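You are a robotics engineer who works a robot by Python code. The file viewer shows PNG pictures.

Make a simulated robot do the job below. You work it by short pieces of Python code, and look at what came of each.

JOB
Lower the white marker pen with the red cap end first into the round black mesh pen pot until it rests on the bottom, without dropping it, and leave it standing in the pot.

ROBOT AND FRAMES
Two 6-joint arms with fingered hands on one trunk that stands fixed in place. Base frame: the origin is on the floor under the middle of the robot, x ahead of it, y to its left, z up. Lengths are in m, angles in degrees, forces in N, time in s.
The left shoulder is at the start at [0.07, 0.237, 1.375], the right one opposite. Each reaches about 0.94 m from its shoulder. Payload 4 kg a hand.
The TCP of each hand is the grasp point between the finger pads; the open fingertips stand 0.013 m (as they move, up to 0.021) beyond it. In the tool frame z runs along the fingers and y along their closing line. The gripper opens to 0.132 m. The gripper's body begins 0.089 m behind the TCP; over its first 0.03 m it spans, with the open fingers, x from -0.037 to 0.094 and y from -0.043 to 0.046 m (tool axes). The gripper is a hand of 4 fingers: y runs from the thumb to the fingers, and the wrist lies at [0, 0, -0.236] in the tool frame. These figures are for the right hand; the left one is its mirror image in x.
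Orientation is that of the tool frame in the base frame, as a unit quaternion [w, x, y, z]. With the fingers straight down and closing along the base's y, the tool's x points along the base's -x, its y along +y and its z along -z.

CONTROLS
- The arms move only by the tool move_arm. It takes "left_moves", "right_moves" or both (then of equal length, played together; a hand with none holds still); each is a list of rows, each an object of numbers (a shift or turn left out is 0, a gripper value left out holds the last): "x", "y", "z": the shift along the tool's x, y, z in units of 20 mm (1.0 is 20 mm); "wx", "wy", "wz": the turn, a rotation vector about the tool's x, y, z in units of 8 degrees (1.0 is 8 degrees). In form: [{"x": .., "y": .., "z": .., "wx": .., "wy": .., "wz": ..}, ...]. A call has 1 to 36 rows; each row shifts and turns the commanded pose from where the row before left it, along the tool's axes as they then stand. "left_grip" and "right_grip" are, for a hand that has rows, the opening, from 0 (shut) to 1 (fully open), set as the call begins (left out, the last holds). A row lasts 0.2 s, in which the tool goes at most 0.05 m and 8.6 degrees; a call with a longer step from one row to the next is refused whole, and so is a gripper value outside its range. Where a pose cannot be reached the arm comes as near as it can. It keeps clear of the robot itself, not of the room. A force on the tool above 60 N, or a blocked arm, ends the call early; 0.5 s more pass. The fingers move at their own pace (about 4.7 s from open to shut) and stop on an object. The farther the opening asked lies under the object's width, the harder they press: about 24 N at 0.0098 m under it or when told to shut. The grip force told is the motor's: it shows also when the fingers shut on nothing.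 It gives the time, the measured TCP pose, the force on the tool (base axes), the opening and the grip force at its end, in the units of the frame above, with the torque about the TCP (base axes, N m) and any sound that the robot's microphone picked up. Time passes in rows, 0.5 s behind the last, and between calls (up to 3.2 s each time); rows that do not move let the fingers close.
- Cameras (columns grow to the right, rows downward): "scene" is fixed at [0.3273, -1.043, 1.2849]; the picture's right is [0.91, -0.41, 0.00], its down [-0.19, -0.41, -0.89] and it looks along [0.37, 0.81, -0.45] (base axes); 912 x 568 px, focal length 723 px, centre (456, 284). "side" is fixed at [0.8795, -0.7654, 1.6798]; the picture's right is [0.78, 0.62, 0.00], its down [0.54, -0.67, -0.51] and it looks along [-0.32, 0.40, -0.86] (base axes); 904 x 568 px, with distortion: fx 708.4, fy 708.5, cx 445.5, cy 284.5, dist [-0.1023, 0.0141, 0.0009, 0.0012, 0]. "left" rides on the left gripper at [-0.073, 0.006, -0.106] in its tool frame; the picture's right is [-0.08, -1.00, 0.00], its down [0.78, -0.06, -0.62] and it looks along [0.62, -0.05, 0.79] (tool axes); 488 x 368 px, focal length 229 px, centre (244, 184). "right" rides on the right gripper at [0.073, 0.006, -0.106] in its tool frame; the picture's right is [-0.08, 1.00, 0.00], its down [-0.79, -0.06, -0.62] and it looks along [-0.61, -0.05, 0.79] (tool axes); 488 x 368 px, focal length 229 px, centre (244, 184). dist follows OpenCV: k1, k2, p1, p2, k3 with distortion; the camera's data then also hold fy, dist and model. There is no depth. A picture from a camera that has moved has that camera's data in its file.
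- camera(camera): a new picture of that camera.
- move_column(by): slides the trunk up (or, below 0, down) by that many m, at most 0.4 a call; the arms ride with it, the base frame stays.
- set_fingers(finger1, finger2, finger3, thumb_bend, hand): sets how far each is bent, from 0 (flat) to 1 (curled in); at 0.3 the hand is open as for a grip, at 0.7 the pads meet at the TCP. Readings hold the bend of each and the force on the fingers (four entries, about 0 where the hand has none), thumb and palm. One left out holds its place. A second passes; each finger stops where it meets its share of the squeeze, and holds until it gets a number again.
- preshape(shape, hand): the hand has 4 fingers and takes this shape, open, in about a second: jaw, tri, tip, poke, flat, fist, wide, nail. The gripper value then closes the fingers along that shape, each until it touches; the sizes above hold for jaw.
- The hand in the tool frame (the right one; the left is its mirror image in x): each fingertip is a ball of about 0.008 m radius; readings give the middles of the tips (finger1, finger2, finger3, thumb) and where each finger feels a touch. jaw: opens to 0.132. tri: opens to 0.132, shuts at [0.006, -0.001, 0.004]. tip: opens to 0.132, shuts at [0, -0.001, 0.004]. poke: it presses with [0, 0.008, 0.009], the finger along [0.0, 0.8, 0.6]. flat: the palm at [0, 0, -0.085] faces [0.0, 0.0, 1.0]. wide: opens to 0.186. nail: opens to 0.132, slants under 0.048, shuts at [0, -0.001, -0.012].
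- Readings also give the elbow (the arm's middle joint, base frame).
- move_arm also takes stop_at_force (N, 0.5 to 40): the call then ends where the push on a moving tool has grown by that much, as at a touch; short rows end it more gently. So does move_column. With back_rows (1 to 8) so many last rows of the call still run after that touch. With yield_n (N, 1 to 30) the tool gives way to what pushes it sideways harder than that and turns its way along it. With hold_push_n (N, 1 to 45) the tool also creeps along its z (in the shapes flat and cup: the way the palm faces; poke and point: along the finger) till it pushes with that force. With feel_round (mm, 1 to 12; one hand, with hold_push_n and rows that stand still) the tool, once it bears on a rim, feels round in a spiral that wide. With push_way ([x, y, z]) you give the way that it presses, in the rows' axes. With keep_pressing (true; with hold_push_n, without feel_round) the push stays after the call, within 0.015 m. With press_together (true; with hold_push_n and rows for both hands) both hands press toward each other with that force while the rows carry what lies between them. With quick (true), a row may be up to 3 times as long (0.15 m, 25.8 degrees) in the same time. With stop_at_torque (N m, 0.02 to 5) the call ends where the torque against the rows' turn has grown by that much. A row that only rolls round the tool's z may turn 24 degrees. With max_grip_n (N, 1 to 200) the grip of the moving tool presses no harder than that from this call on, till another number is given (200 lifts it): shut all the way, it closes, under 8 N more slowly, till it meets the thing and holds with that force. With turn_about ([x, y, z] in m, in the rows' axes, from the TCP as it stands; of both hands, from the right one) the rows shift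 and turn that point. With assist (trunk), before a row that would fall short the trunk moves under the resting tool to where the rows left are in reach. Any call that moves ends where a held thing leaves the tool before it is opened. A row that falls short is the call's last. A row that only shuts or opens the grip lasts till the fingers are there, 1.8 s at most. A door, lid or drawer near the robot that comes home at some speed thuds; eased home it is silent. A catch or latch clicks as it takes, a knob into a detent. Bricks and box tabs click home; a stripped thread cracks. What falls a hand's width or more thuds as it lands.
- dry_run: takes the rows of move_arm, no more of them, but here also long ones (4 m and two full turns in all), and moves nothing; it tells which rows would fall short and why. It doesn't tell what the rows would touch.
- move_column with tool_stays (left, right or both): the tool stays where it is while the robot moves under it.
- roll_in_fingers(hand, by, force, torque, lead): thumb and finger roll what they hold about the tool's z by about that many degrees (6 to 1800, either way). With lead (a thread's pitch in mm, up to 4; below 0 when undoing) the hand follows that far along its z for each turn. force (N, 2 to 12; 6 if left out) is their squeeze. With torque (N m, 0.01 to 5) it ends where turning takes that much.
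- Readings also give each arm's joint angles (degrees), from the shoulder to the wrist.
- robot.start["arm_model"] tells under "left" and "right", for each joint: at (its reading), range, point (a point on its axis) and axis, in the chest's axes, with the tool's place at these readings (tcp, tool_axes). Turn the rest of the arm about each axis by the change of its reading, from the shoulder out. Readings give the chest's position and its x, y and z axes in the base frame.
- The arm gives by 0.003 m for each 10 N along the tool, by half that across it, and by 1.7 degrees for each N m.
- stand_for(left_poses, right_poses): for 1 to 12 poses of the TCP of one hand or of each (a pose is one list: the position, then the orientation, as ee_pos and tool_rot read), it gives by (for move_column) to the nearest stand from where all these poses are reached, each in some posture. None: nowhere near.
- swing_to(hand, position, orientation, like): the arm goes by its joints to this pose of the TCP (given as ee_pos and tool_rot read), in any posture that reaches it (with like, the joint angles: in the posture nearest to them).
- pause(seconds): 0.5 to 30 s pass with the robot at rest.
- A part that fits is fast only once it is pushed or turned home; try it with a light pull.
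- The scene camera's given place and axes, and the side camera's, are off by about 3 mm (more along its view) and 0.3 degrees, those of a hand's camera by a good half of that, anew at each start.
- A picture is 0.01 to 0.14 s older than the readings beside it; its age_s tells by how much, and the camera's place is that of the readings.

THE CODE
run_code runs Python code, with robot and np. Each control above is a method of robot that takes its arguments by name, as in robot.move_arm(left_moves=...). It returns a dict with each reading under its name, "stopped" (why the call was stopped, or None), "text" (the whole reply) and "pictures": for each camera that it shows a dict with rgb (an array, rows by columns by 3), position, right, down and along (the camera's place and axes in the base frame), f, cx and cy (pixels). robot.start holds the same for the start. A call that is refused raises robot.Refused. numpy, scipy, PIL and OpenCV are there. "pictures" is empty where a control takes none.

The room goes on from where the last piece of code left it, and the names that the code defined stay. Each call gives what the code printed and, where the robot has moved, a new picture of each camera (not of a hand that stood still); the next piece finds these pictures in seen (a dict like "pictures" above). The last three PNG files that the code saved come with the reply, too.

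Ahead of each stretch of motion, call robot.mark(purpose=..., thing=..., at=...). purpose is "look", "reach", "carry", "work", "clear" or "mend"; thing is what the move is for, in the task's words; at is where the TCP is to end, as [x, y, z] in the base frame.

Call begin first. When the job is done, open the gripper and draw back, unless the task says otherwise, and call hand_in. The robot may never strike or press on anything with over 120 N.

Request:
begin()

```text
The code runs in /workdir/runs/start0.
clock: 0.0
left_ee_pos: [0.6991, 0.2359, 1.0557]
left_tool_rot: [0.0, 0.0, 1.0, 0.0]
left_ft_force: [-0.3, -0.8, -0.5]
left_ft_torque: [-0.02, 0.0, 0.03]
left_opening: 0.1317
left_finger_force: 0.0
left_shape: jaw
left_bend: [0.3, 0.3, 0.3, 0.3]
left_finger forces: [0.0, 0.1, 0.0, 0.0, 0.1, 0.0]
left_fingertips: [[-0.0225, 0.0744, 0.0051], [-0.0001, 0.0741, 0.0044], [0.0232, 0.0733, 0.0054], [0.0005, -0.0767, 0.0043]]
left_joint angles: [52.7, 0.0, 0.0, 61.3, 0.0, -114.0, 90.0]
left_elbow: [0.3747, 0.2362, 1.1848]
right_ee_pos: [0.4257, -0.5127, 1.0576]
right_tool_rot: [0.0, 0.0, 1.0, 0.0]
right_ft_force: [0.8, -0.3, 0.4]
right_ft_torque: [0.01, 0.01, -0.03]
right_opening: 0.132
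right_finger_force: 0.1
right_shape: jaw
right_bend: [0.3, 0.3, 0.3, 0.3]
right_finger forces: [0.1, 0.1, 0.1, 0.0, 0.0, 0.0]
right_fingertips: [[0.022, 0.074, 0.0051], [0.0002, 0.0742, 0.0053], [-0.0227, 0.0741, 0.005], [0.0, -0.0756, 0.0035]]
right_joint angles: [-14.0, 91.4, 0.0, 109.1, 86.6, -76.3, -70.3]
right_elbow: [0.1042, -0.5929, 1.376]
trunk travel left (down, up): [-0.857, 0.083]
chest position: [0.0013, 0.0006, 1.3734]
chest axes: [[1.0, -0.0004, -0.0003], [0.0004, 1.0, 0.0001], [0.0003, -0.0001, 1.0]]
at 0 s; pictures: scene, right, left, side
```

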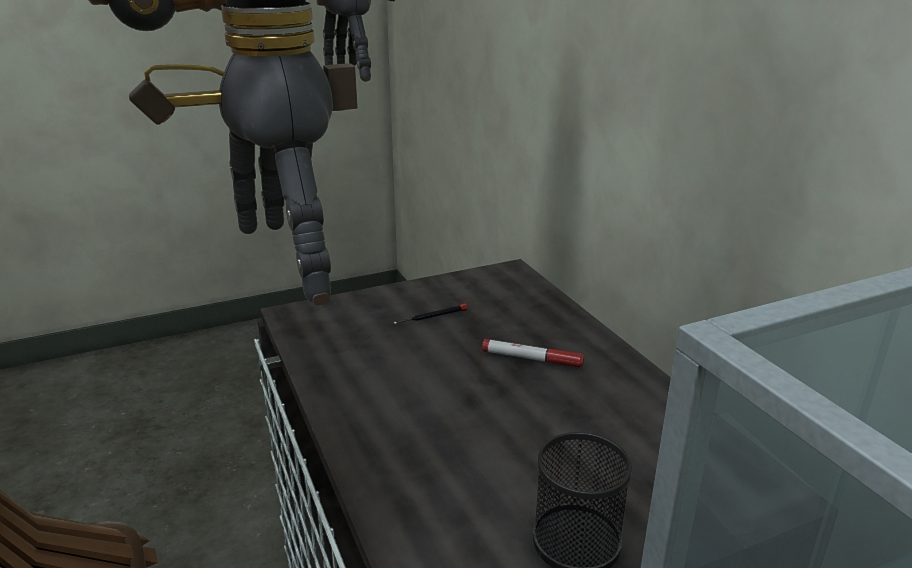

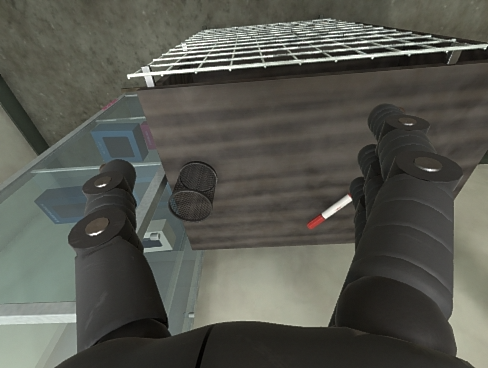

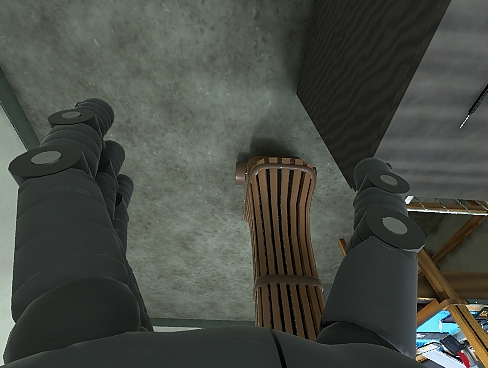

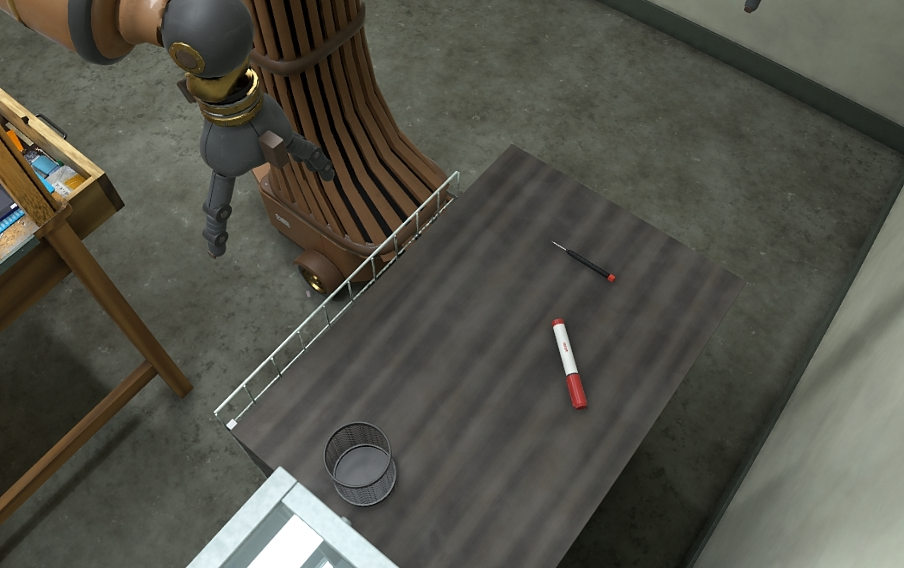

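```python
import numpy as np, cv2
from PIL import Image
S=robot.start
print(S.keys())
for k,p in S['pictures'].items():
    print(k,{a:(b if a!='rgb' else b.shape) for a,b in p.items()})
print(S['arm_model'])
def crop(p,box,s,name):
    im=Image.fromarray(p['rgb'] if isinstance(p,dict) else p).crop(box)
    im=im.resize((im.width*s,im.height*s),Image.BICUBIC); im.save(name)
P=S['pictures']
crop(P['scene'],(470,320,600,385),8,'a.png')
crop(P['side'],(520,305,620,420),8,'b.png')
crop(P['side'],(305,405,415,520),8,'c.png')
```

```text
dict_keys(['stopped', 'text', 'clock', 'left_ee_pos', 'left_tool_rot', 'left_ft_force', 'left_ft_torque', 'left_opening', 'left_finger_force', 'left_shape', 'left_bend', 'left_finger forces', 'left_fingertips', 'left_joint angles', 'left_elbow', 'right_ee_pos', 'right_tool_rot', 'right_ft_force', 'right_ft_torque', 'right_opening', 'right_finger_force', 'right_shape', 'right_bend', 'right_finger forces', 'right_fingertips', 'right_joint angles', 'right_elbow', 'trunk travel left (down, up)', 'chest position', 'chest axes', 'pictures', 'arm_model'])
scene {'position': array([ 0.3273, -1.043 ,  1.2849]), 'right': array([ 0.9114, -0.4115,  0.    ]), 'down': array([-0.1853, -0.4105, -0.8928]), 'along': array([ 0.3674,  0.8137, -0.4504]), 'f': 723.2, 'cx': 456.0, 'cy': 284.0, 'age_s': 0.082, 'rgb': (568, 912, 3)}
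right {'position': array([ 0.3521, -0.506 ,  1.162 ]), 'right': array([7.800e-02, 9.969e-01, 5.000e-04]), 'down': array([ 0.7857, -0.0617,  0.6155]), 'along': array([ 0.6137, -0.0476, -0.7881]), 'f': 229.1, 'cx': 244.0, 'cy': 184.0, 'age_s': 0.083, 'rgb': (368, 488, 3)}
left {'position': array([0.7709, 0.2429, 1.1637]), 'right': array([ 7.580e-02, -9.971e-01,  1.000e-04]), 'down': array([-0.785 , -0.0597,  0.6166]), 'along': array([-0.6148, -0.0468, -0.7873]), 'f': 229.1, 'cx': 244.0, 'cy': 184.0, 'age_s': 0.08, 'rgb': (368, 488, 3)}
side {'position': array([ 0.8795, -0.7654,  1.6798]), 'right': array([0.781 , 0.6246, 0.    ]), 'down': array([ 0.5362, -0.6705, -0.5127]), 'along': array([-0.3202,  0.4004, -0.8586]), 'f': 708.4, 'cx': 445.5, 'cy': 284.5, 'fy': 708.5, 'dist': array([-0.1023,  0.0141,  0.0009,  0.0012,  0.    ]), 'model': 'radial', 'age_s': 0.107, 'rgb': (568, 904, 3)}
{'left': {'at': [52.67, -0.01, 0.0, 61.3, -0.02, -113.97, 89.99], 'range': [[-66.0, 170.0], [-23.0, 147.0], [0.0, 0.0], [2.0, 144.0], [-164.0, 164.0], [-115.0, 115.0], [-172.0, 172.0]], 'point': [[0.0696, 0.1639, 0.0003], [0.0696, 0.2368, 0.0003], [0.1551, 0.2368, -0.0649], [0.3736, 0.2368, -0.1921], [0.4861, 0.2368, -0.1762], [0.6984, 0.2368, -0.0818], [0.6984, 0.2368, -0.1368]], 'axis': [[0.0, -1.0, 0.0001], [0.6061, 0.0001, 0.7954], [0.0, 0.0, 0.0], [-0.0001, -1.0, 0.0002], [-0.9136, 0.0, -0.4066], [0.0, -1.0, -0.0002], [-0.0004, -0.0002, 1.0]], 'slides': [False, False, False, False, False, False, False], 'tcp': [0.6984, 0.2368, -0.3181], 'tool_axes': [[-1.0, 0.0002, -0.0004], [0.0002, 1.0, 0.0002], [0.0004, 0.0002, -1.0]]}, 'right': {'at': [-14.03, 91.38, 0.0, 109.12, 86.61, -76.31, -70.28], 'range': [[-66.0, 170.0], [-23.0, 147.0], [0.0, 0.0], [2.0, 144.0], [-164.0, 164.0], [-115.0, 115.0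], [-172.0, 172.0]], 'point': [[0.0696, -0.1637, 0.0003], [0.0696, -0.2366, 0.0003], [0.0702, -0.3441, 0.0028], [0.102, -0.5949, 0.0011], [0.2121, -0.5887, -0.0265], [0.4246, -0.5126, -0.0814], [0.4246, -0.5126, -0.1364]], 'axis': [[0.0, -1.0, 0.0001], [-0.9703, 0.0, 0.2421], [0.0, 0.0, 0.0], [0.242, 0.0241, 0.97], [0.9148, 0.3274, -0.2364], [0.337, -0.9415, 0.0003], [0.0004, -0.0001, -1.0]], 'slides': [False, False, False, False, False, False, False], 'tcp': [0.4247, -0.5126, -0.3177], 'tool_axes': [[-1.0, 0.0004, -0.0004], [0.0004, 1.0, -0.0001], [0.0004, -0.0001, -1.0]]}}
at 0 s; pictures: a.png, b.png, c.png
```

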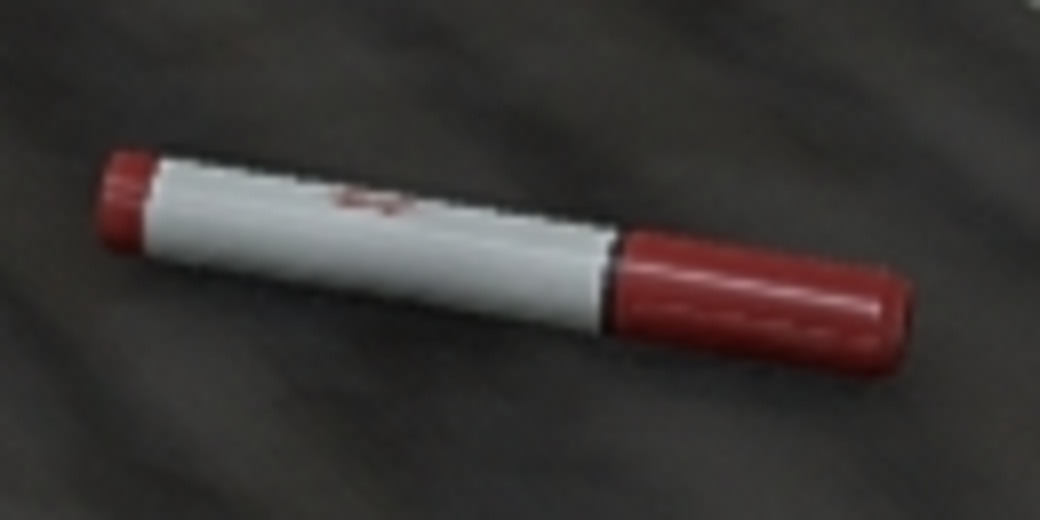

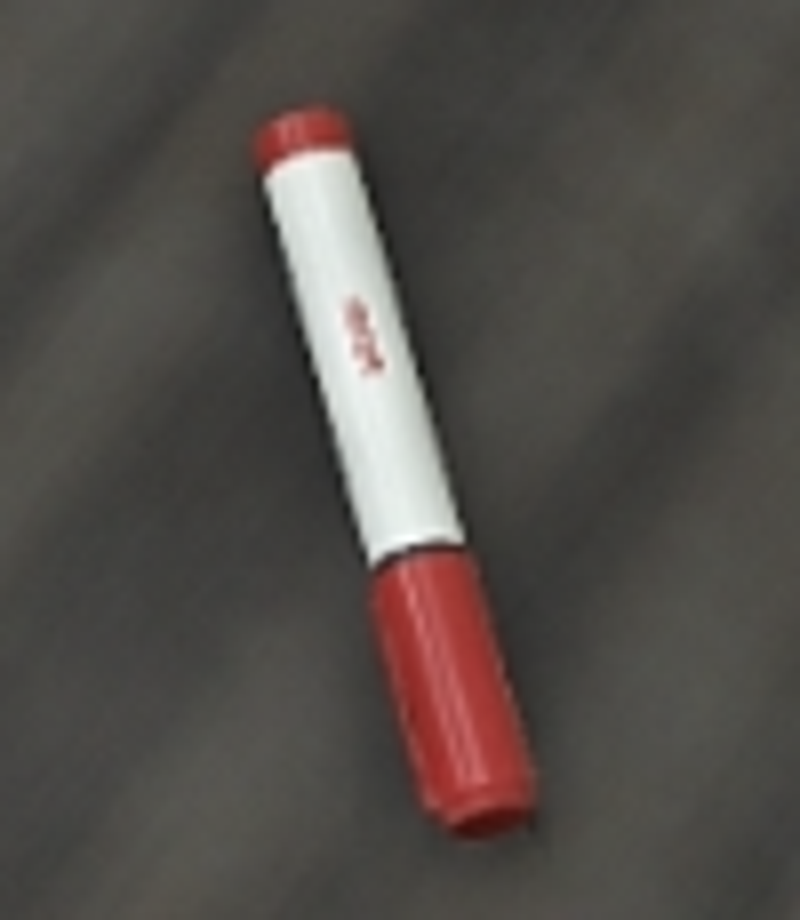

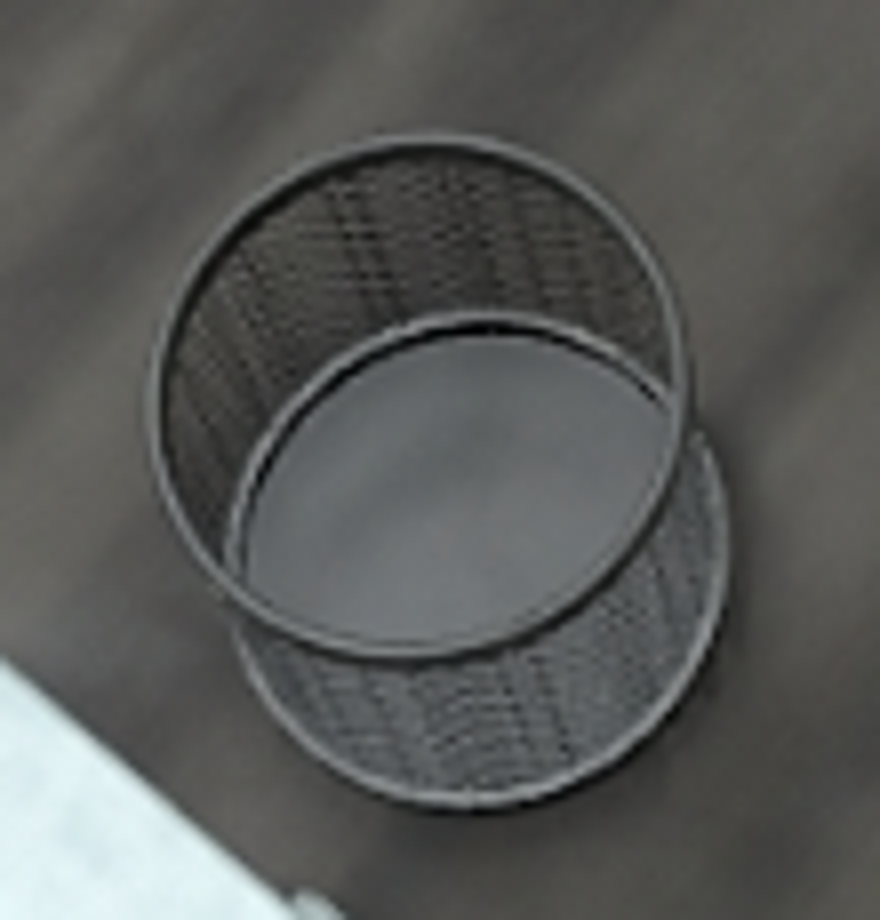

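```python
def ray(p,u,v):
    if 'dist' in p:
        K=np.array([[p['f'],0,p['cx']],[0,p['fy'],p['cy']],[0,0,1]])
        x,y=cv2.undistortPoints(np.array([[[u,v]]],float),K,np.array(p['dist']))[0,0]
    else:
        x=(u-p['cx'])/p['f'];y=(v-p['cy'])/p['f']
    d=p['along']+x*p['right']+y*p['down']
    return np.array(p['position']),d/np.linalg.norm(d)
def proj(p,X):
    X=np.atleast_2d(X)-p['position']
    c=np.stack([X@p['right'],X@p['down'],X@p['along']],1)
    if 'dist' in p:
        K=np.array([[p['f'],0,p['cx']],[0,p['fy'],p['cy']],[0,0,1]])
        return cv2.projectPoints(c,np.zeros(3),np.zeros(3),K,np.array(p['dist']))[0][:,0]
    return np.stack([p['cx']+p['f']*c[:,0]/c[:,2],p['cy']+p['f']*c[:,1]/c[:,2]],1)
def tri(obs):
    A=np.zeros((3,3));b=np.zeros(3);R=[]
    for p,u,v in obs:
        o,d=ray(p,u,v);M=np.eye(3)-np.outer(d,d);A+=M;b+=M@o;R.append((o,M))
    X=np.linalg.solve(A,b)
    return X,[round(float(np.linalg.norm(M@(X-o))),4) for o,M in R]
def onz(p,u,v,z):
    o,d=ray(p,u,v);return o+d*(z-o[2])/d[2]
np.set_printoptions(precision=4,suppress=True)
sc,sd,rc=P['scene'],P['side'],P['right']
print('tail',tri([(sc,470+102/8,320+198/8),(sd,520+298/8,305+118/8)]))
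print('joint',tri([(sc,470+612/8,320+280/8),(sd,520+420/8,305+565/8)]))
print('cap',tri([(sc,470+906/8,320+323/8),(sd,520+487/8,305+818/8)]))
print('corner far left',tri([(sc,261,310),(sd,512,143.5)]))
print('corner far right',tri([(sc,521,259.5),(sd,746,280)]))
print('screwdriver',tri([(sc,467,306.5),(sd,614,279.5)]),tri([(sc,394,323),(sd,553,242)]))
print('glass corner',tri([(sc,681,327),(sd,279,466)]))
crop(P['scene'],(520,420,650,568),6,'a.png')
crop(P['right'],(150,140,380,260),5,'b.png')
crop(P['side'],(160,380,460,568),4,'c.png')
```

```text
tail (array([ 0.7061, -0.2873,  0.7676]), [0.0027, 0.0027])
joint (array([ 0.772 , -0.3468,  0.7678]), [0.002, 0.002])
cap (array([ 0.8074, -0.38  ,  0.7696]), [0.0024, 0.0024])
corner far left (array([ 0.4512, -0.045 ,  0.7584]), [0.0031, 0.0031])
corner far right (array([ 0.8972, -0.0445,  0.7587]), [0.0055, 0.0055])
screwdriver (array([ 0.7347, -0.1749,  0.7651]), [0.003, 0.003]) (array([ 0.6208, -0.1712,  0.7602]), [0.0011, 0.0011])
glass corner (array([ 0.6422, -0.7159,  1.0369]), [0.0012, 0.0012])
at 0 s; pictures: a.png, b.png, c.png
```

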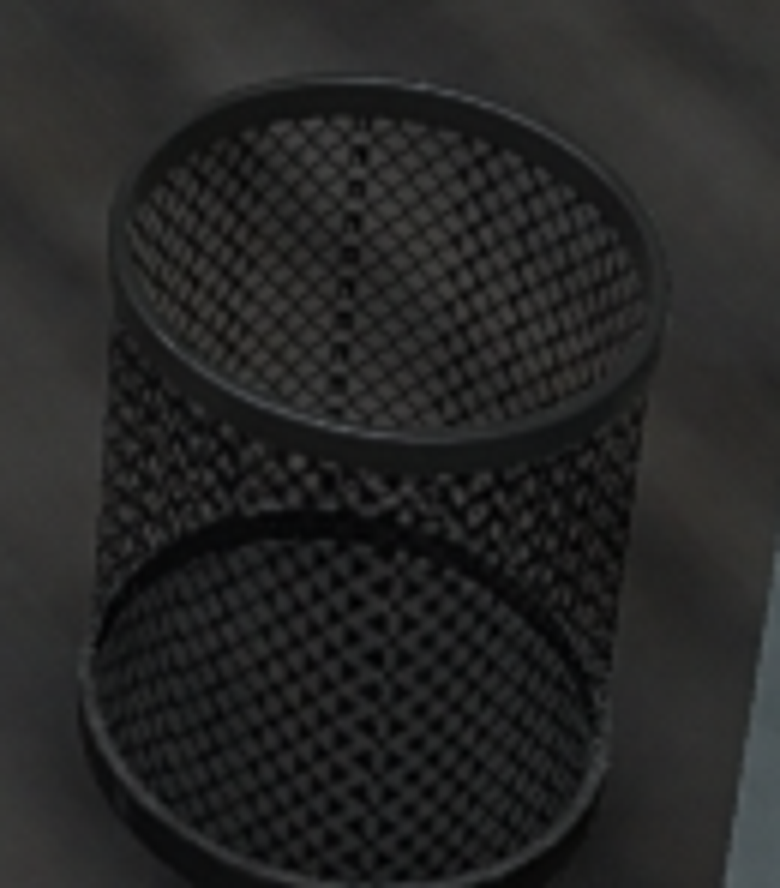

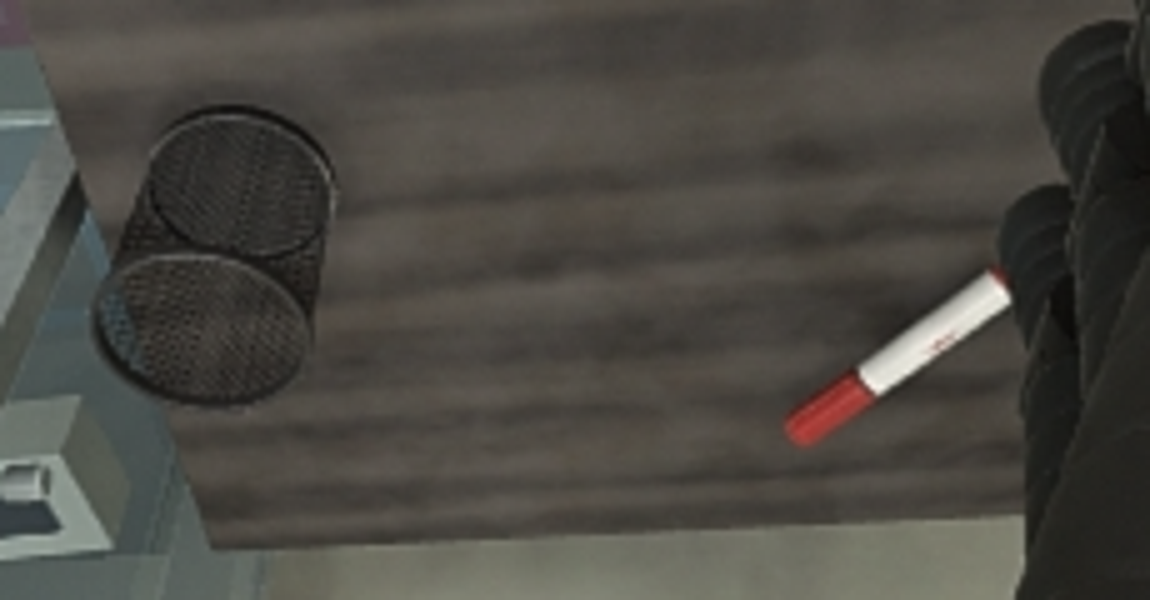

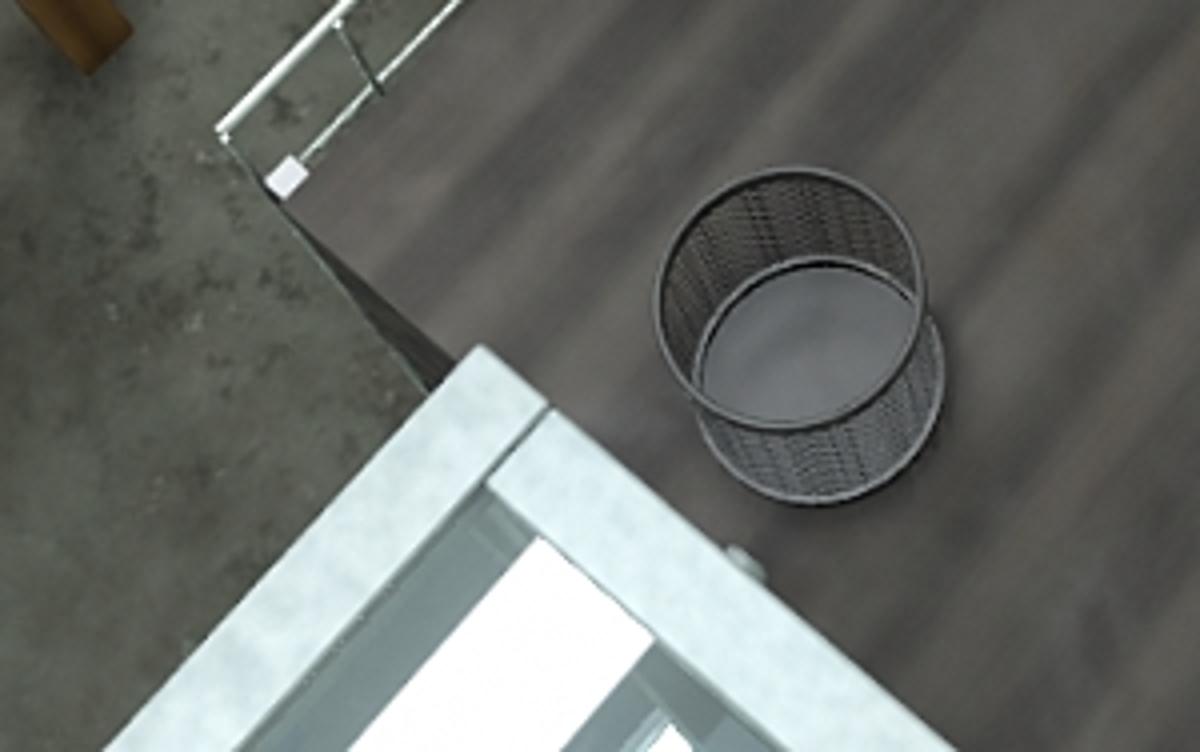

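```python
from scipy.optimize import least_squares
def cv(pts,x0,y0,s): return np.array(pts)/s+[x0,y0]
top=[(sd,cv([(420,138),(150,400),(685,385),(410,655),(232,597),(230,222),(610,210),(620,560)],305,405,8)),
     (sc,cv([(360,76),(115,230),(662,290),(420,438),(230,388),(520,118)],520,420,6)),
     (rc,cv([(190,255),(95,315),(310,340),(220,403)],150,140,5))]
bot=[(sd,cv([(480,315),(727,555),(475,800),(228,555)],305,405,8)),
     (sc,cv([(85,680),(603,740),(320,510),(370,880)],520,420,6)),
     (rc,cv([(230,115),(333,190),(150,170),(250,255)],150,140,5))]
def fit(obs,z0):
    def f(x):
        r=[]
        for p,pts in obs:
            for u,v in pts:
                X=onz(p,u,v,x[2]); r.append(np.hypot(*(X[:2]-x[:2]))-x[3])
        return r
    s=least_squares(f,[0.62,-0.63,z0,0.04]);return s.x,np.round(s.fun,4)
print(fit(top,0.86));print(fit(bot,0.76))
print(fit(top[:2],0.86)[0],fit(bot[:2],0.76)[0]);print(fit(top[::2],0.86)[0],fit(bot[::2],0.76)[0]);print(fit(top[1:],0.86)[0],fit(bot[1:],0.76)[0])
print('joint',tri([(sc,470+612/8,320+280/8),(sd,520+420/8,305+565/8),(rc,150+868/5,140+383/5)]))
print('cap',tri([(sc,470+906/8,320+323/8),(sd,520+487/8,305+818/8),(rc,150+792/5,140+436/5)]))
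for u,v in [(279,466),(398,567),(187,567)]: print('glass',onz(sd,u,v,1.037))
for u,v in [(681,327),(911,268),(911,462)]: print('glass',onz(sc,u,v,1.037))
for u,v in [(230,430),(555,567),(512,143),(746,280)]: print('table',onz(sd,u,v,0.758))
for u,v in [(138,90),(192,250)]: print('table',onz(rc,u,v,0.758))
print('grid',tri([(sc,256,340),(sd,458,172)]),tri([(rc,128,75),(sd,215,412)]))
print('wall?',onz(sd,690,567,0),onz(sd,903,160,0),onz(sd,600,5,0), onz(sc,395,285,0))
```

```text
(array([ 0.6374, -0.6299,  0.8539,  0.0397]), array([ 0.0005,  0.0017, -0.0008, -0.0001,  0.0014,  0.0013, -0.0007,
       -0.0004,  0.0004, -0.0014,  0.0021,  0.0005, -0.0004,  0.0005,
       -0.0015, -0.003 ,  0.0024, -0.0024]))
(array([ 0.6374, -0.6289,  0.7641,  0.0395]), array([ 0.0013, -0.0006,  0.0005,  0.0034, -0.0015,  0.0034, -0.0005,
       -0.0014, -0.0013,  0.0018, -0.0022, -0.0028]))
[ 0.6371 -0.6313  0.8553  0.0399] [ 0.6372 -0.6313  0.7672  0.0399]
[ 0.6368 -0.6295  0.8536  0.0395] [ 0.6364 -0.6284  0.764   0.0395]
[ 0.6403 -0.6281  0.8511  0.0396] [ 0.6401 -0.6276  0.7612  0.0392]
joint (array([ 0.7725, -0.3456,  0.7685]), [0.0029, 0.0018, 0.0026])
cap (array([ 0.8078, -0.3789,  0.7698]), [0.003, 0.0021, 0.0019])
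glass [ 0.6415 -0.715   1.037 ]
glass [ 0.7853 -0.7135  1.037 ]
glass [ 0.6426 -0.8319  1.037 ]
glass [ 0.6424 -0.7174  1.037 ]
glass [ 0.8712 -0.7184  1.037 ]
glass [ 0.6585 -0.8751  1.037 ]
table [ 0.4501 -0.7005  0.758 ]
table [ 0.8969 -0.5697  0.758 ]
table [ 0.4474 -0.0409  0.758 ]
table [ 0.8938 -0.0385  0.758 ]
table [ 0.4512 -0.6937  0.758 ]
table [ 0.8959 -0.6989  0.758 ]
grid (array([ 0.4254, -0.1641,  0.7764]), [0.0015, 0.0015]) (array([ 0.4232, -0.6958,  0.7728]), [0.0018, 0.0018])
wall? [ 1.1566 -0.2197  0.    ] [1.1187 1.3155 0.    ] [-0.0549  1.3215  0.    ] [1.1531 1.3691 0.    ]
at 0 s; pictures: none, as the robot has not moved
```

```python
from scipy.spatial.transform import Rotation as Rot, Slerp
AM=S['arm_model']['right']
def fk(q,dz=0):
    R=np.eye(3);t=np.zeros(3);pts=[]
    for i in range(7):
        p=np.array(AM['point'][i]);a=np.array(AM['axis'][i])
        pts.append(R@p+t)
        if np.linalg.norm(a)<.5: continue
        Ri=Rot.from_rotvec(a/np.linalg.norm(a)*np.radians(q[i]-AM['at'][i])).as_matrix()
        t=t+R@(p-Ri@p);R=R@Ri
    c=np.array([0.001,0.0,1.3745+dz])
    return R@np.array(AM['tcp'])+t+c,R@np.array(AM['tool_axes']).T,np.array(pts)+c
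idx=[0,1,3,4,5,6];lo=np.array(AM['range'])[idx,0];hi=np.array(AM['range'])[idx,1]
def ik(p,R,q0,dz=0):
    def full(x):
        q=np.zeros(7);q[idx]=x;return q
    def f(x):
        a,b,_=fk(full(x),dz);return np.r_[a-p,0.2*Rot.from_matrix(b@R.T).as_rotvec()]
    s=least_squares(f,np.clip(np.array(q0)[idx],lo+.01,hi-.01),bounds=(lo,hi))
    return full(s.x),np.linalg.norm(s.fun)
tail=np.array([0.7063,-0.2865,0.7675]);cap=np.array([0.8078,-0.379,0.7685])
d=cap-tail;d[2]=0;L=np.linalg.norm(d);d/=L;print(L,d)
dn=np.array([0,0,-1.])
def Rfrom(m,n,th,sg):
    # m: tail->cap, n: unit normal from the hand to the marker
    th=np.radians(th);z=n*np.cos(th)+m*np.sin(th);x=sg*(m*np.cos(th)-n*np.sin(th))
    return np.stack([x,np.cross(z,x),z],1)
def Q(R):
    q=Rot.from_matrix(R).as_quat();return [q[3],*q[:3]]
def RQ(q): return Rot.from_quat([q[1],q[2],q[3],q[0]]).as_matrix()
def track(p0,R0,p1,R1,q,dz,n=12,show=False):
    sl=Slerp([0,1],Rot.from_matrix([R0,R1]));worst=0
    for s in np.linspace(0,1,n+1)[1:]:
        q,e=ik(p0+(p1-p0)*s,sl(s).as_matrix(),q,dz);worst=max(worst,e)
        if show: print(np.round(q),round(e,4),fk(q,dz)[2][3])
    return q,worst
p0=np.array(S['right_ee_pos']);R0=RQ(S['right_tool_rot']);q0=np.array(S['right_joint angles'])
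for dz in (0,-0.1,-0.18):
  for sg in (-1,1):
    Rg=Rfrom(d,dn,27,sg);pg=tail+d*0.018+[0,0,0.004]
    q,e=track(p0+[0,0,dz],R0,pg,Rg,q0,dz);print(dz,sg,'pick',np.round(q),round(e,4))
    q1,e=track(pg,Rg,pg+[0,0,0.08],Rg,q,dz,3)
    for h in (255,270,300,330):
        n=np.array([np.cos(np.radians(h)),np.sin(np.radians(h)),0]);Rf=Rfrom(dn,n,27,sg)
        q2,e=track(pg+[0,0,0.08],Rg,np.array([0.637,-0.63,1.0]),Rf,q1,dz)
        q3,e3=track(np.array([0.637,-0.63,1.0]),Rf,np.array([0.637,-0.63,0.88]),Rf,q2,dz,3)
        print('   ',h,round(np.degrees(Rot.from_matrix(Rf@Rg.T).magnitude())),np.round(q2),round(e,4),np.round(q3),round(e3,4),fk(q3,dz)[2][3])
print('easel foot',onz(sd,187,392,0),[onz(sd,108,175,z) for z in (0.6,0.7,0.8)])
crop(P['left'],(320,180,488,368),5,'a.png')
crop(P['side'],(0,0,360,300),3,'b.png')
crop(P['scene'],(110,0,400,320),3,'c.png')
```

```text
0.13732625386283567 [ 0.7391 -0.6736  0.    ]
0 -1 pick [ 41.  -1.   0.  30. -24. -53. -36.] 0.0
    255 137 [  64.   16.    0.    6.  -57.  -80. -163.] 0.0097 [  52.   15.    0.   10.  -55.  -70. -157.] 0.0357 [ 0.3637 -0.3311  1.1888]
    270 147 [  50.   16.    0.   28.  -58.  -78. -172.] 0.0319 [  50.   15.    0.   10.  -61.  -63. -160.] 0.0175 [ 0.3571 -0.3302  1.1783]
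    300 168 [  15.   23.    0.   70.  -57.  -51. -172.] 0.076 [  22.   20.    0.   49.  -60.  -45. -172.] 0.0623 [ 0.2259 -0.3563  1.0731]
    330 171 [  3.  45.   0.  87.   3. -39. 139.] 0.0 [  7.  34.   0.  67. -10. -22. 141.] 0.0 [ 0.1375 -0.4358  1.0828]
0 1 pick [-66. 147.   0.  99. -39. -13. -47.] 0.2493
    255 137 [ -66.  147.    0.   80.  -99.   47. -123.] 0.1831 [ -66.  146.    0.   86. -102.   41. -116.] 0.1738 [ 0.3553 -0.4361  1.4675]
    270 147 [ -66.  147.    0.   84. -114.   46. -120.] 0.1839 [ -66.  144.    0.   89. -118.   39. -116.] 0.1584 [ 0.3477 -0.4479  1.4641]
    300 168 [ -66.  144.    0.   90. -143.   46. -115.] 0.1855 [ -66.  136.    0.   92. -153.   35. -114.] 0.1319 [ 0.3185 -0.4859  1.4511]
    330 171 [-66. 130.   0.  91.  -9. -40.  72.] 0.1704 [-66. 126.   0.  91. -12. -30.  72.] 0.1143 [ 0.2755 -0.5268  1.4319]
-0.1 -1 pick [ 34.  -1.   0.  59. -20. -73. -45.] 0.0
    255 137 [  74.   16.    0.    2.  -59.  -87. -169.] 0.0197 [  60.   16.    0.   10.  -56.  -79. -164.] 0.0125 [ 0.385  -0.3333  1.129 ]
    270 147 [  73.   16.    0.    2.  -63.  -81. -172.] 0.0551 [  62.   15.    0.    2.  -63.  -71. -164.] 0.047 [ 0.3915 -0.3315  1.1427]
    300 168 [ -13.   74.    0.  108.    5.  -58. -172.] 0.0951 [  16.   22.    0.   67.  -58.  -50. -172.] 0.0951 [ 0.193  -0.3737  0.9655]
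    330 171 [  3.  57.   0.  98.  13. -49. 141.] 0.0 [  3.  43.   0.  85.   1. -36. 138.] 0.0 [ 0.1155 -0.4818  1.0154]
-0.1 1 pick [-66. 147.   0.  97. -49. -16. -37.] 0.1911
    255 137 [ -59.  147.    0.   80.  -96.   54. -130.] 0.1548 [ -66.  147.    0.   81.  -99.   46. -122.] 0.1161 [ 0.3578 -0.4318  1.3686]
    270 147 [ -59.  147.    0.   85. -112.   53. -126.] 0.1535 [ -66.  147.    0.   85. -114.   45. -119.] 0.0935 [ 0.3578 -0.4318  1.3686]
    300 168 [ -60.  146.    0.   91. -136.   53. -122.] 0.1552 [ -66.  142.    0.   91. -145.   44. -115.] 0.0583 [ 0.3426 -0.4553  1.3619]
    330 171 [-50. 123.   0.  98.  -1. -40.  54.] 0.1349 [-66. 130.   0.  91.  -9. -38.  72.] 0.0366 [ 0.292  -0.5127  1.3393]
-0.18 -1 pick [ 35.  -1.   0.  70. -19. -85. -49.] 0.0
    255 137 [  81.   17.    0.    2.  -62.  -92. -172.] 0.031 [  71.   16.    0.    2.  -59.  -84. -166.] 0.0254 [ 0.4058 -0.3358  1.1098]
    270 147 [  79.   16.    0.    2.  -65.  -86. -172.] 0.0706 [  69.   16.    0.    2.  -62.  -78. -171.] 0.063 [ 0.4044 -0.3344  1.103 ]
    300 168 [ -48.  143.    0.   96.   48.  -54. -133.] 0.0939 [ -66.  147.    0.   89.   41.  -52. -116.] 0.0054 [ 0.3578 -0.4318  1.2886]
    330 171 [  7.  66.   0. 102.  22. -56. 142.] 0.0 [  3.  52.   0.  94.   9. -45. 140.] 0.0 [ 0.1119 -0.5192  0.976 ]
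-0.18 1 pick [-62. 147.   0.  98. -51. -15. -36.] 0.1661
    255 137 [ -51.  147.    0.   82.  -95.   60. -136.] 0.3027 [ -63.  147.    0.   78.  -97.   51. -128.] 0.0951 [ 0.3534 -0.4318  1.3014]
    270 147 [ -50.  147.    0.   88. -108.   58. -134.] 0.1406 [ -64.  147.    0.   84. -114.   50. -122.] 0.0677 [ 0.3537 -0.4318  1.3006]
    300 168 [ -48.  143.    0.   96. -132.   54. -133.] 0.1843 [ -66.  147.    0.   89. -139.   52. -116.] 0.0053 [ 0.3578 -0.4318  1.2886]
    330 171 [-32. 114.   0. 102.  15. -38.  26.] 0.1208 [-59. 128.   0.  94.  -6. -42.  65.] 0.0 [ 0.2763 -0.5191  1.2802]
easel foot [-0.0656 -0.6488  0.    ] [array([-0.2163, -0.4862,  0.6   ]), array([-0.1148, -0.5121,  0.7   ]), array([-0.0133, -0.5379,  0.8   ])]
at 0 s; pictures: a.png, b.png, c.png
```

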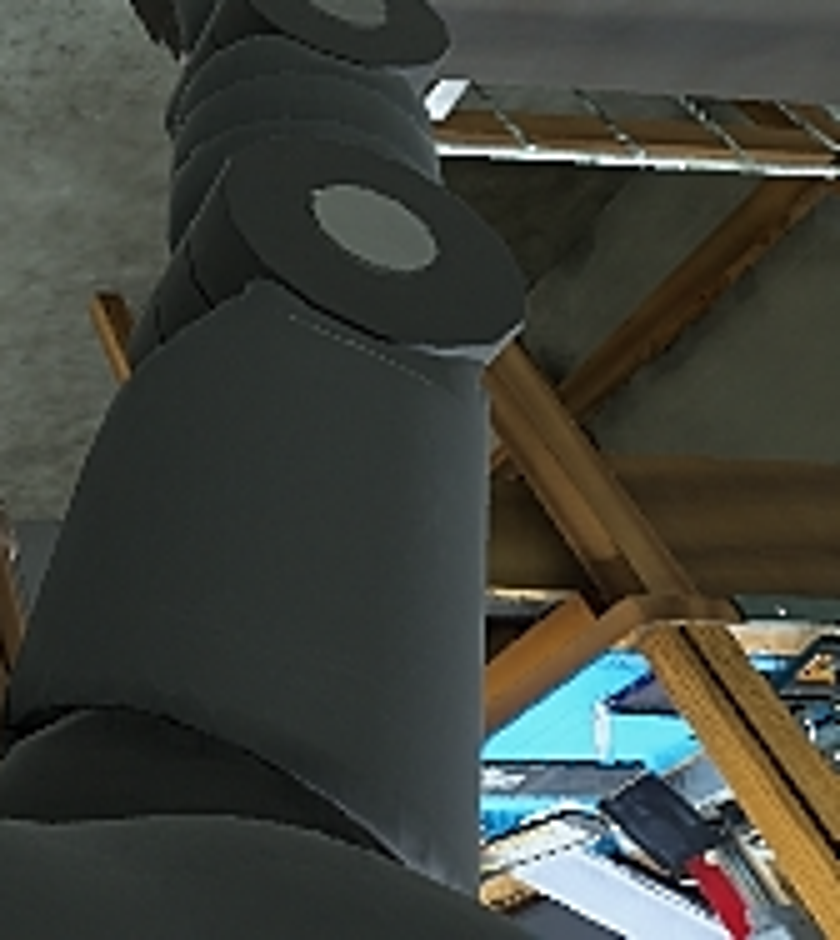

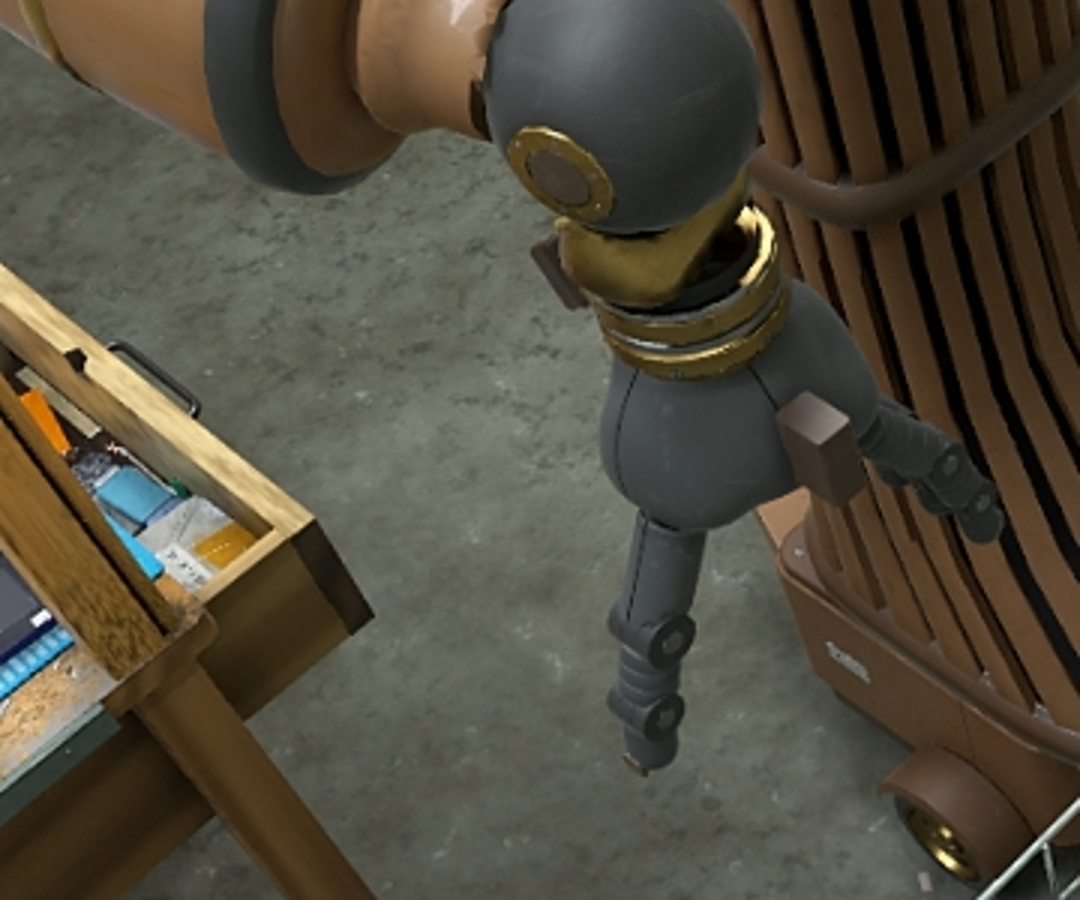

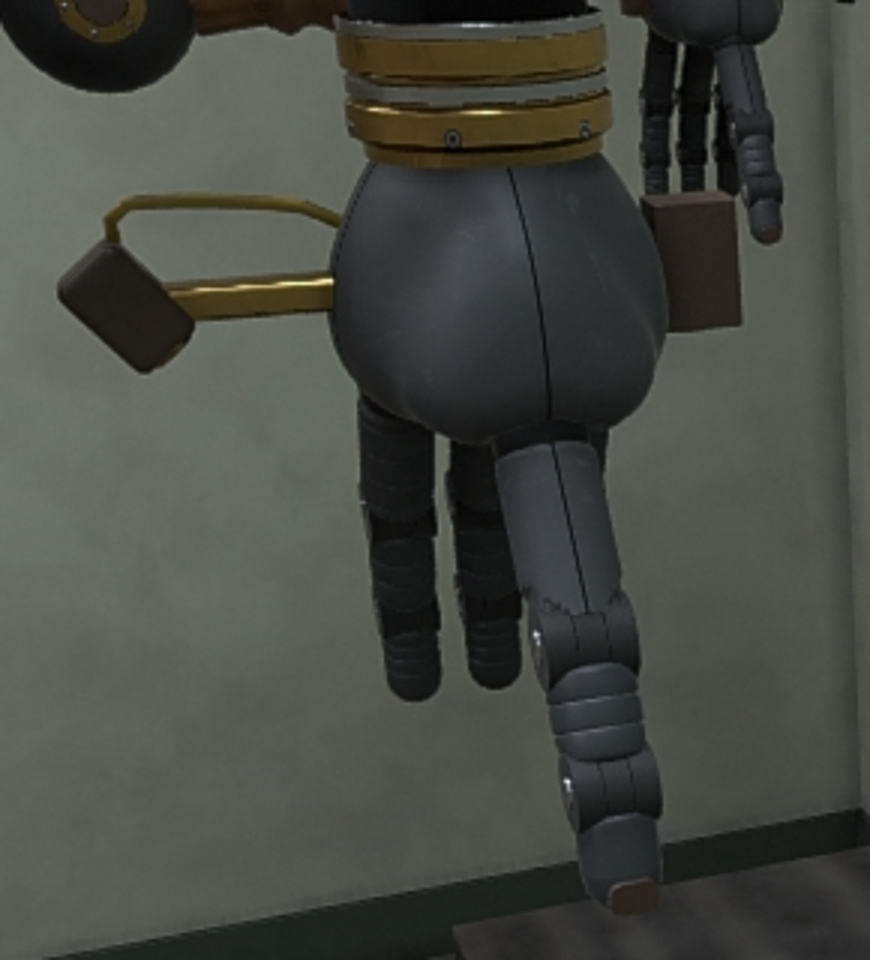

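```python
def rows_from(p,R,poses):
    rows=[]
    for p1,R1 in poses:
        s=R.T@(p1-p)/0.02;w=np.degrees(Rot.from_matrix(R.T@R1).as_rotvec())/8
        rows.append(dict(zip(['x','y','z','wx','wy','wz'],map(float,[*s,*w]))));p,R=p1,R1
    return rows
def ease(n,a=0.25):
    t=(np.arange(n)+.5)/n;v=np.minimum(1,np.minimum(t,1-t)/a);return np.cumsum(v)/v.sum()
def line(p0,R0,p1,R1,n,a=0.25):
    sl=Slerp([0,1],Rot.from_matrix([R0,R1]))
    return [(p0+(p1-p0)*s,sl(min(s,1)).as_matrix()) for s in ease(n,a)]
def mx(rows): return max(np.linalg.norm([r['x'],r['y'],r['z']]) for r in rows)*.02,max(np.linalg.norm([r['wx'],r['wy'],r['wz']]) for r in rows)*8
def dirv(h): return np.array([np.cos(np.radians(h)),np.sin(np.radians(h)),0])
TH=28
Rg=Rfrom(d,dn,TH,-1);gpt=tail+d*0.022;pg=gpt-Rg[:,2]*0.008
hand=np.array([[x,0.041+(0.062)*s,-0.085+0.075*s] for x in(-.023,.023) for s in np.linspace(0,1,6)]+[[0,y,z] for y in(-.035,.035) for z in (0.012,-.02)]+[[.09,y,-.105] for y in(-.015,.025)])
def glassd(X):
    q=np.stack([np.maximum(0.642-X[:,0],0),np.maximum(X[:,1]+0.714,0),np.maximum(X[:,2]-1.037,0)],1);return np.linalg.norm(q,axis=1).min()-0.01
pot=np.array([0.6374,-0.6297,0.760])
qg,e=track(p0,R0,pg,Rg,q0,0);print(qg,e)
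q1,e=track(pg,Rg,pg+[0,0,0.08],Rg,qg,0,3)
for h in (310,320,330,340):
  for ld in (0,30,60):
    Rl=Rot.from_rotvec(np.cross([0,0,1],dirv(h+ld))*np.radians(14)).as_matrix()
    Rf=Rl@Rfrom(dn,dirv(h),TH,-1);pf=pot+Rl@[0,0,L-0.022]-Rf[:,2]*.008
    q2,e=track(pg+[0,0,0.08],Rg,pf+[0,0,.13],Rf,q1,0);q3,e3=track(pf+[0,0,.13],Rf,pf,Rf,q2,0,3)
    print(h,ld,round(np.degrees(Rot.from_matrix(Rf@Rg.T).magnitude())),np.round(q2),round(e,4),np.round(q3),round(e3,4),'glass',round(glassd(hand@Rf.T+pf),3))
ppre=pg+[0,0,0.05]
rows=rows_from(p0,R0,line(p0,R0,ppre,Rg,15)+[(pg,Rg)]);print(mx(rows))
print(robot.dry_run(right_moves=rows)['text'])
```

```text
[ 39.4227  -1.0774   0.      32.6645 -24.5228 -53.3952 -35.5981] 1.5074520089433713e-08
310 0 174 [   5.   36.    0.   78.  -38.  -35. -172.] 0.1206 [  51.   22.    0.    2.  -66.  -26. -172.] 0.1087 glass 0.03
310 30 179 [  16.   26.    0.   64.  -60.  -38. -172.] 0.1277 [  51.   19.    0.    2.  -72.  -32. -172.] 0.1124 glass 0.04
310 60 177 [ 22.  28.   0.  78. -18. -68. 132.] 0.0 [ 24.  22.   0.  57. -30. -50. 144.] 0.0 glass 0.047
320 0 178 [ 18.  41.   0.  80.  11. -61. 128.] 0.0 [ 19.  32.   0.  61.   3. -42. 129.] 0.0 glass 0.028
320 30 173 [ 20.  36.   0.  80.   2. -63. 125.] 0.0 [ 20.  29.   0.  61.  -8. -44. 129.] 0.0 glass 0.029
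320 60 170 [ 17.  33.   0.  83.  -8. -62. 126.] 0.0 [ 18.  26.   0.  63. -21. -43. 134.] 0.0 glass 0.035
330 0 170 [ 15.  45.   0.  80.  23. -55. 118.] 0.0 [ 17.  35.   0.  61.  16. -37. 113.] 0.0 glass 0.02
330 30 165 [ 16.  41.   0.  82.  13. -57. 117.] 0.0 [ 17.  32.   0.  63.   4. -39. 116.] 0.0 glass 0.014
330 60 162 [ 12.  38.   0.  86.   2. -55. 119.] 0.0 [ 14.  29.   0.  66. -10. -36. 123.] 0.0 glass 0.022
340 0 162 [ 14.  48.   0.  79.  35. -49. 105.] 0.0 [ 17.  37.   0.  59.  34. -34.  93.] 0.0 glass 0.002
340 30 158 [ 13.  45.   0.  82.  25. -51. 107.] 0.0 [ 15.  35.   0.  63.  20. -34.  99.] 0.0 glass -0.001
340 60 155 [  8.  44.   0.  87.  14. -47. 111.] 0.0 [ 11.  33.   0.  68.   6. -30. 108.] 0.0 glass 0.011
(np.float64(0.05000000000000005), np.float64(4.473980367352669))
every row is in reach
right fingertips at the last pose, as now bent (base frame): [[0.756, -0.232, 0.758], [0.771, -0.246, 0.769], [0.786, -0.259, 0.78], [0.67, -0.356, 0.77]]
at 0 s; pictures: scene, side
```

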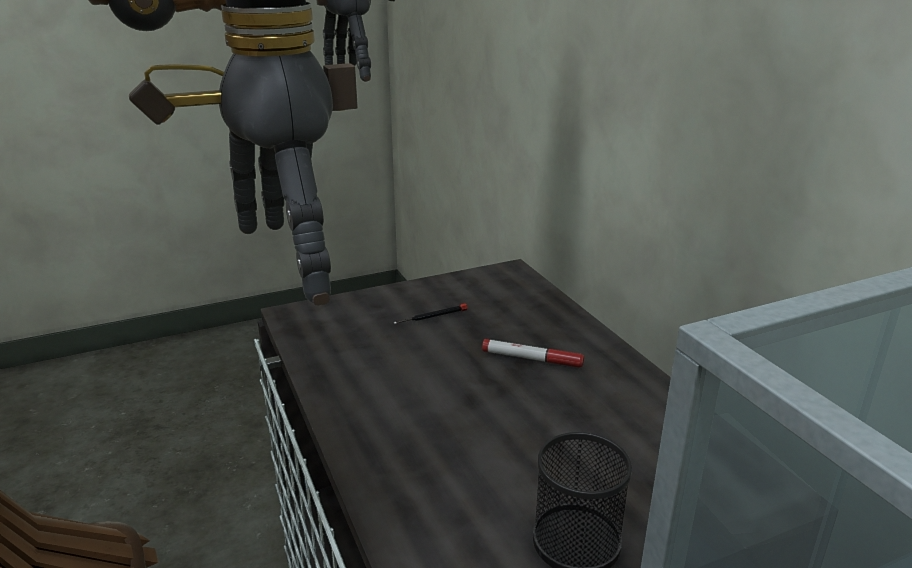

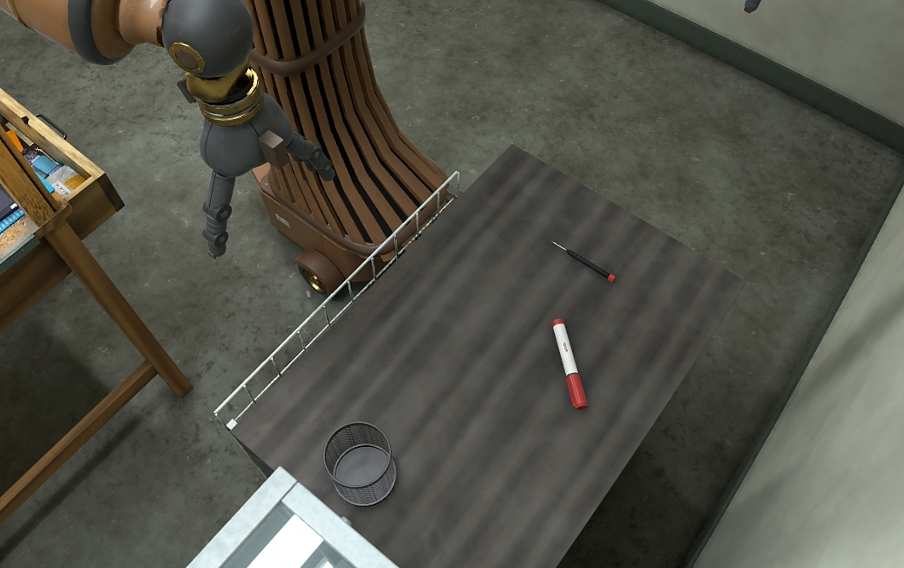

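```python
def show(r):
    print('stopped',r['stopped'])
    for k in r:
        if k.startswith('right_') or k in('chest position','clock','sound'): print(k,r[k])
def pose(r): return np.array(r['right_ee_pos']),RQ(r['right_tool_rot'])
robot.mark(purpose='reach',thing='white marker pen with the red cap',at=[float(v) for v in pg])
r=robot.preshape(shape='tip',hand='right');show(r)
p,R=pose(r)
rows=rows_from(p,R,line(p,R,ppre,Rg,16));print(mx(rows))
r=robot.move_arm(right_moves=rows,right_grip=0.036/0.132);show(r)
```

```text
stopped None
clock 0.9
right_ee_pos [0.4257, -0.5127, 1.0576]
right_tool_rot [0.0, 0.0, 1.0, 0.0]
right_ft_force [-0.6, 0.1, -0.5]
right_ft_torque [0.0, 0.01, 0.01]
right_opening 0.1321
right_finger_force 0.1
right_shape tip
right_bend [0.04, 0.3, 0.04, 0.25]
right_finger forces [0.0, 0.1, 0.0, 0.1, 0.0, 0.0]
right_fingertips [[0.0229, 0.1001, -0.0105], [0.0002, 0.0742, 0.0053], [-0.0227, 0.1009, -0.0099], [-0.0004, -0.0757, 0.004]]
right_joint angles [-14.0, 91.4, 0.0, 109.1, 86.6, -76.3, -70.3]
right_elbow [0.1042, -0.5929, 1.376]
chest position [0.0014, 0.0005, 1.3734]
(np.float64(0.03599283045499268), np.float64(4.200570456014454))
stopped None
clock 4.6
right_ee_pos [0.7211, -0.2974, 0.8251]
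right_tool_rot [0.225, 0.349, 0.905, -0.087]
right_ft_force [0.0, 0.5, 0.1]
right_ft_torque [0.01, 0.02, 0.01]
right_opening 0.0371
right_finger_force 0.0
right_shape tip
right_bend [0.01, 0.6, 0.01, 0.58]
right_finger forces [0.0, 0.0, 0.0, 0.0, 0.0, 0.0]
right_fingertips [[0.0234, 0.1035, -0.0122], [-0.0004, 0.0248, 0.005], [-0.0232, 0.1025, -0.012], [0.0002, -0.0278, 0.003]]
right_joint angles [35.5, -1.3, 0.0, 48.3, -22.0, -64.2, -41.0]
right_elbow [0.3029, -0.2296, 1.0996]
chest position [0.0016, -0.0, 1.3731]
at 5 s; pictures: scene, right, side
```

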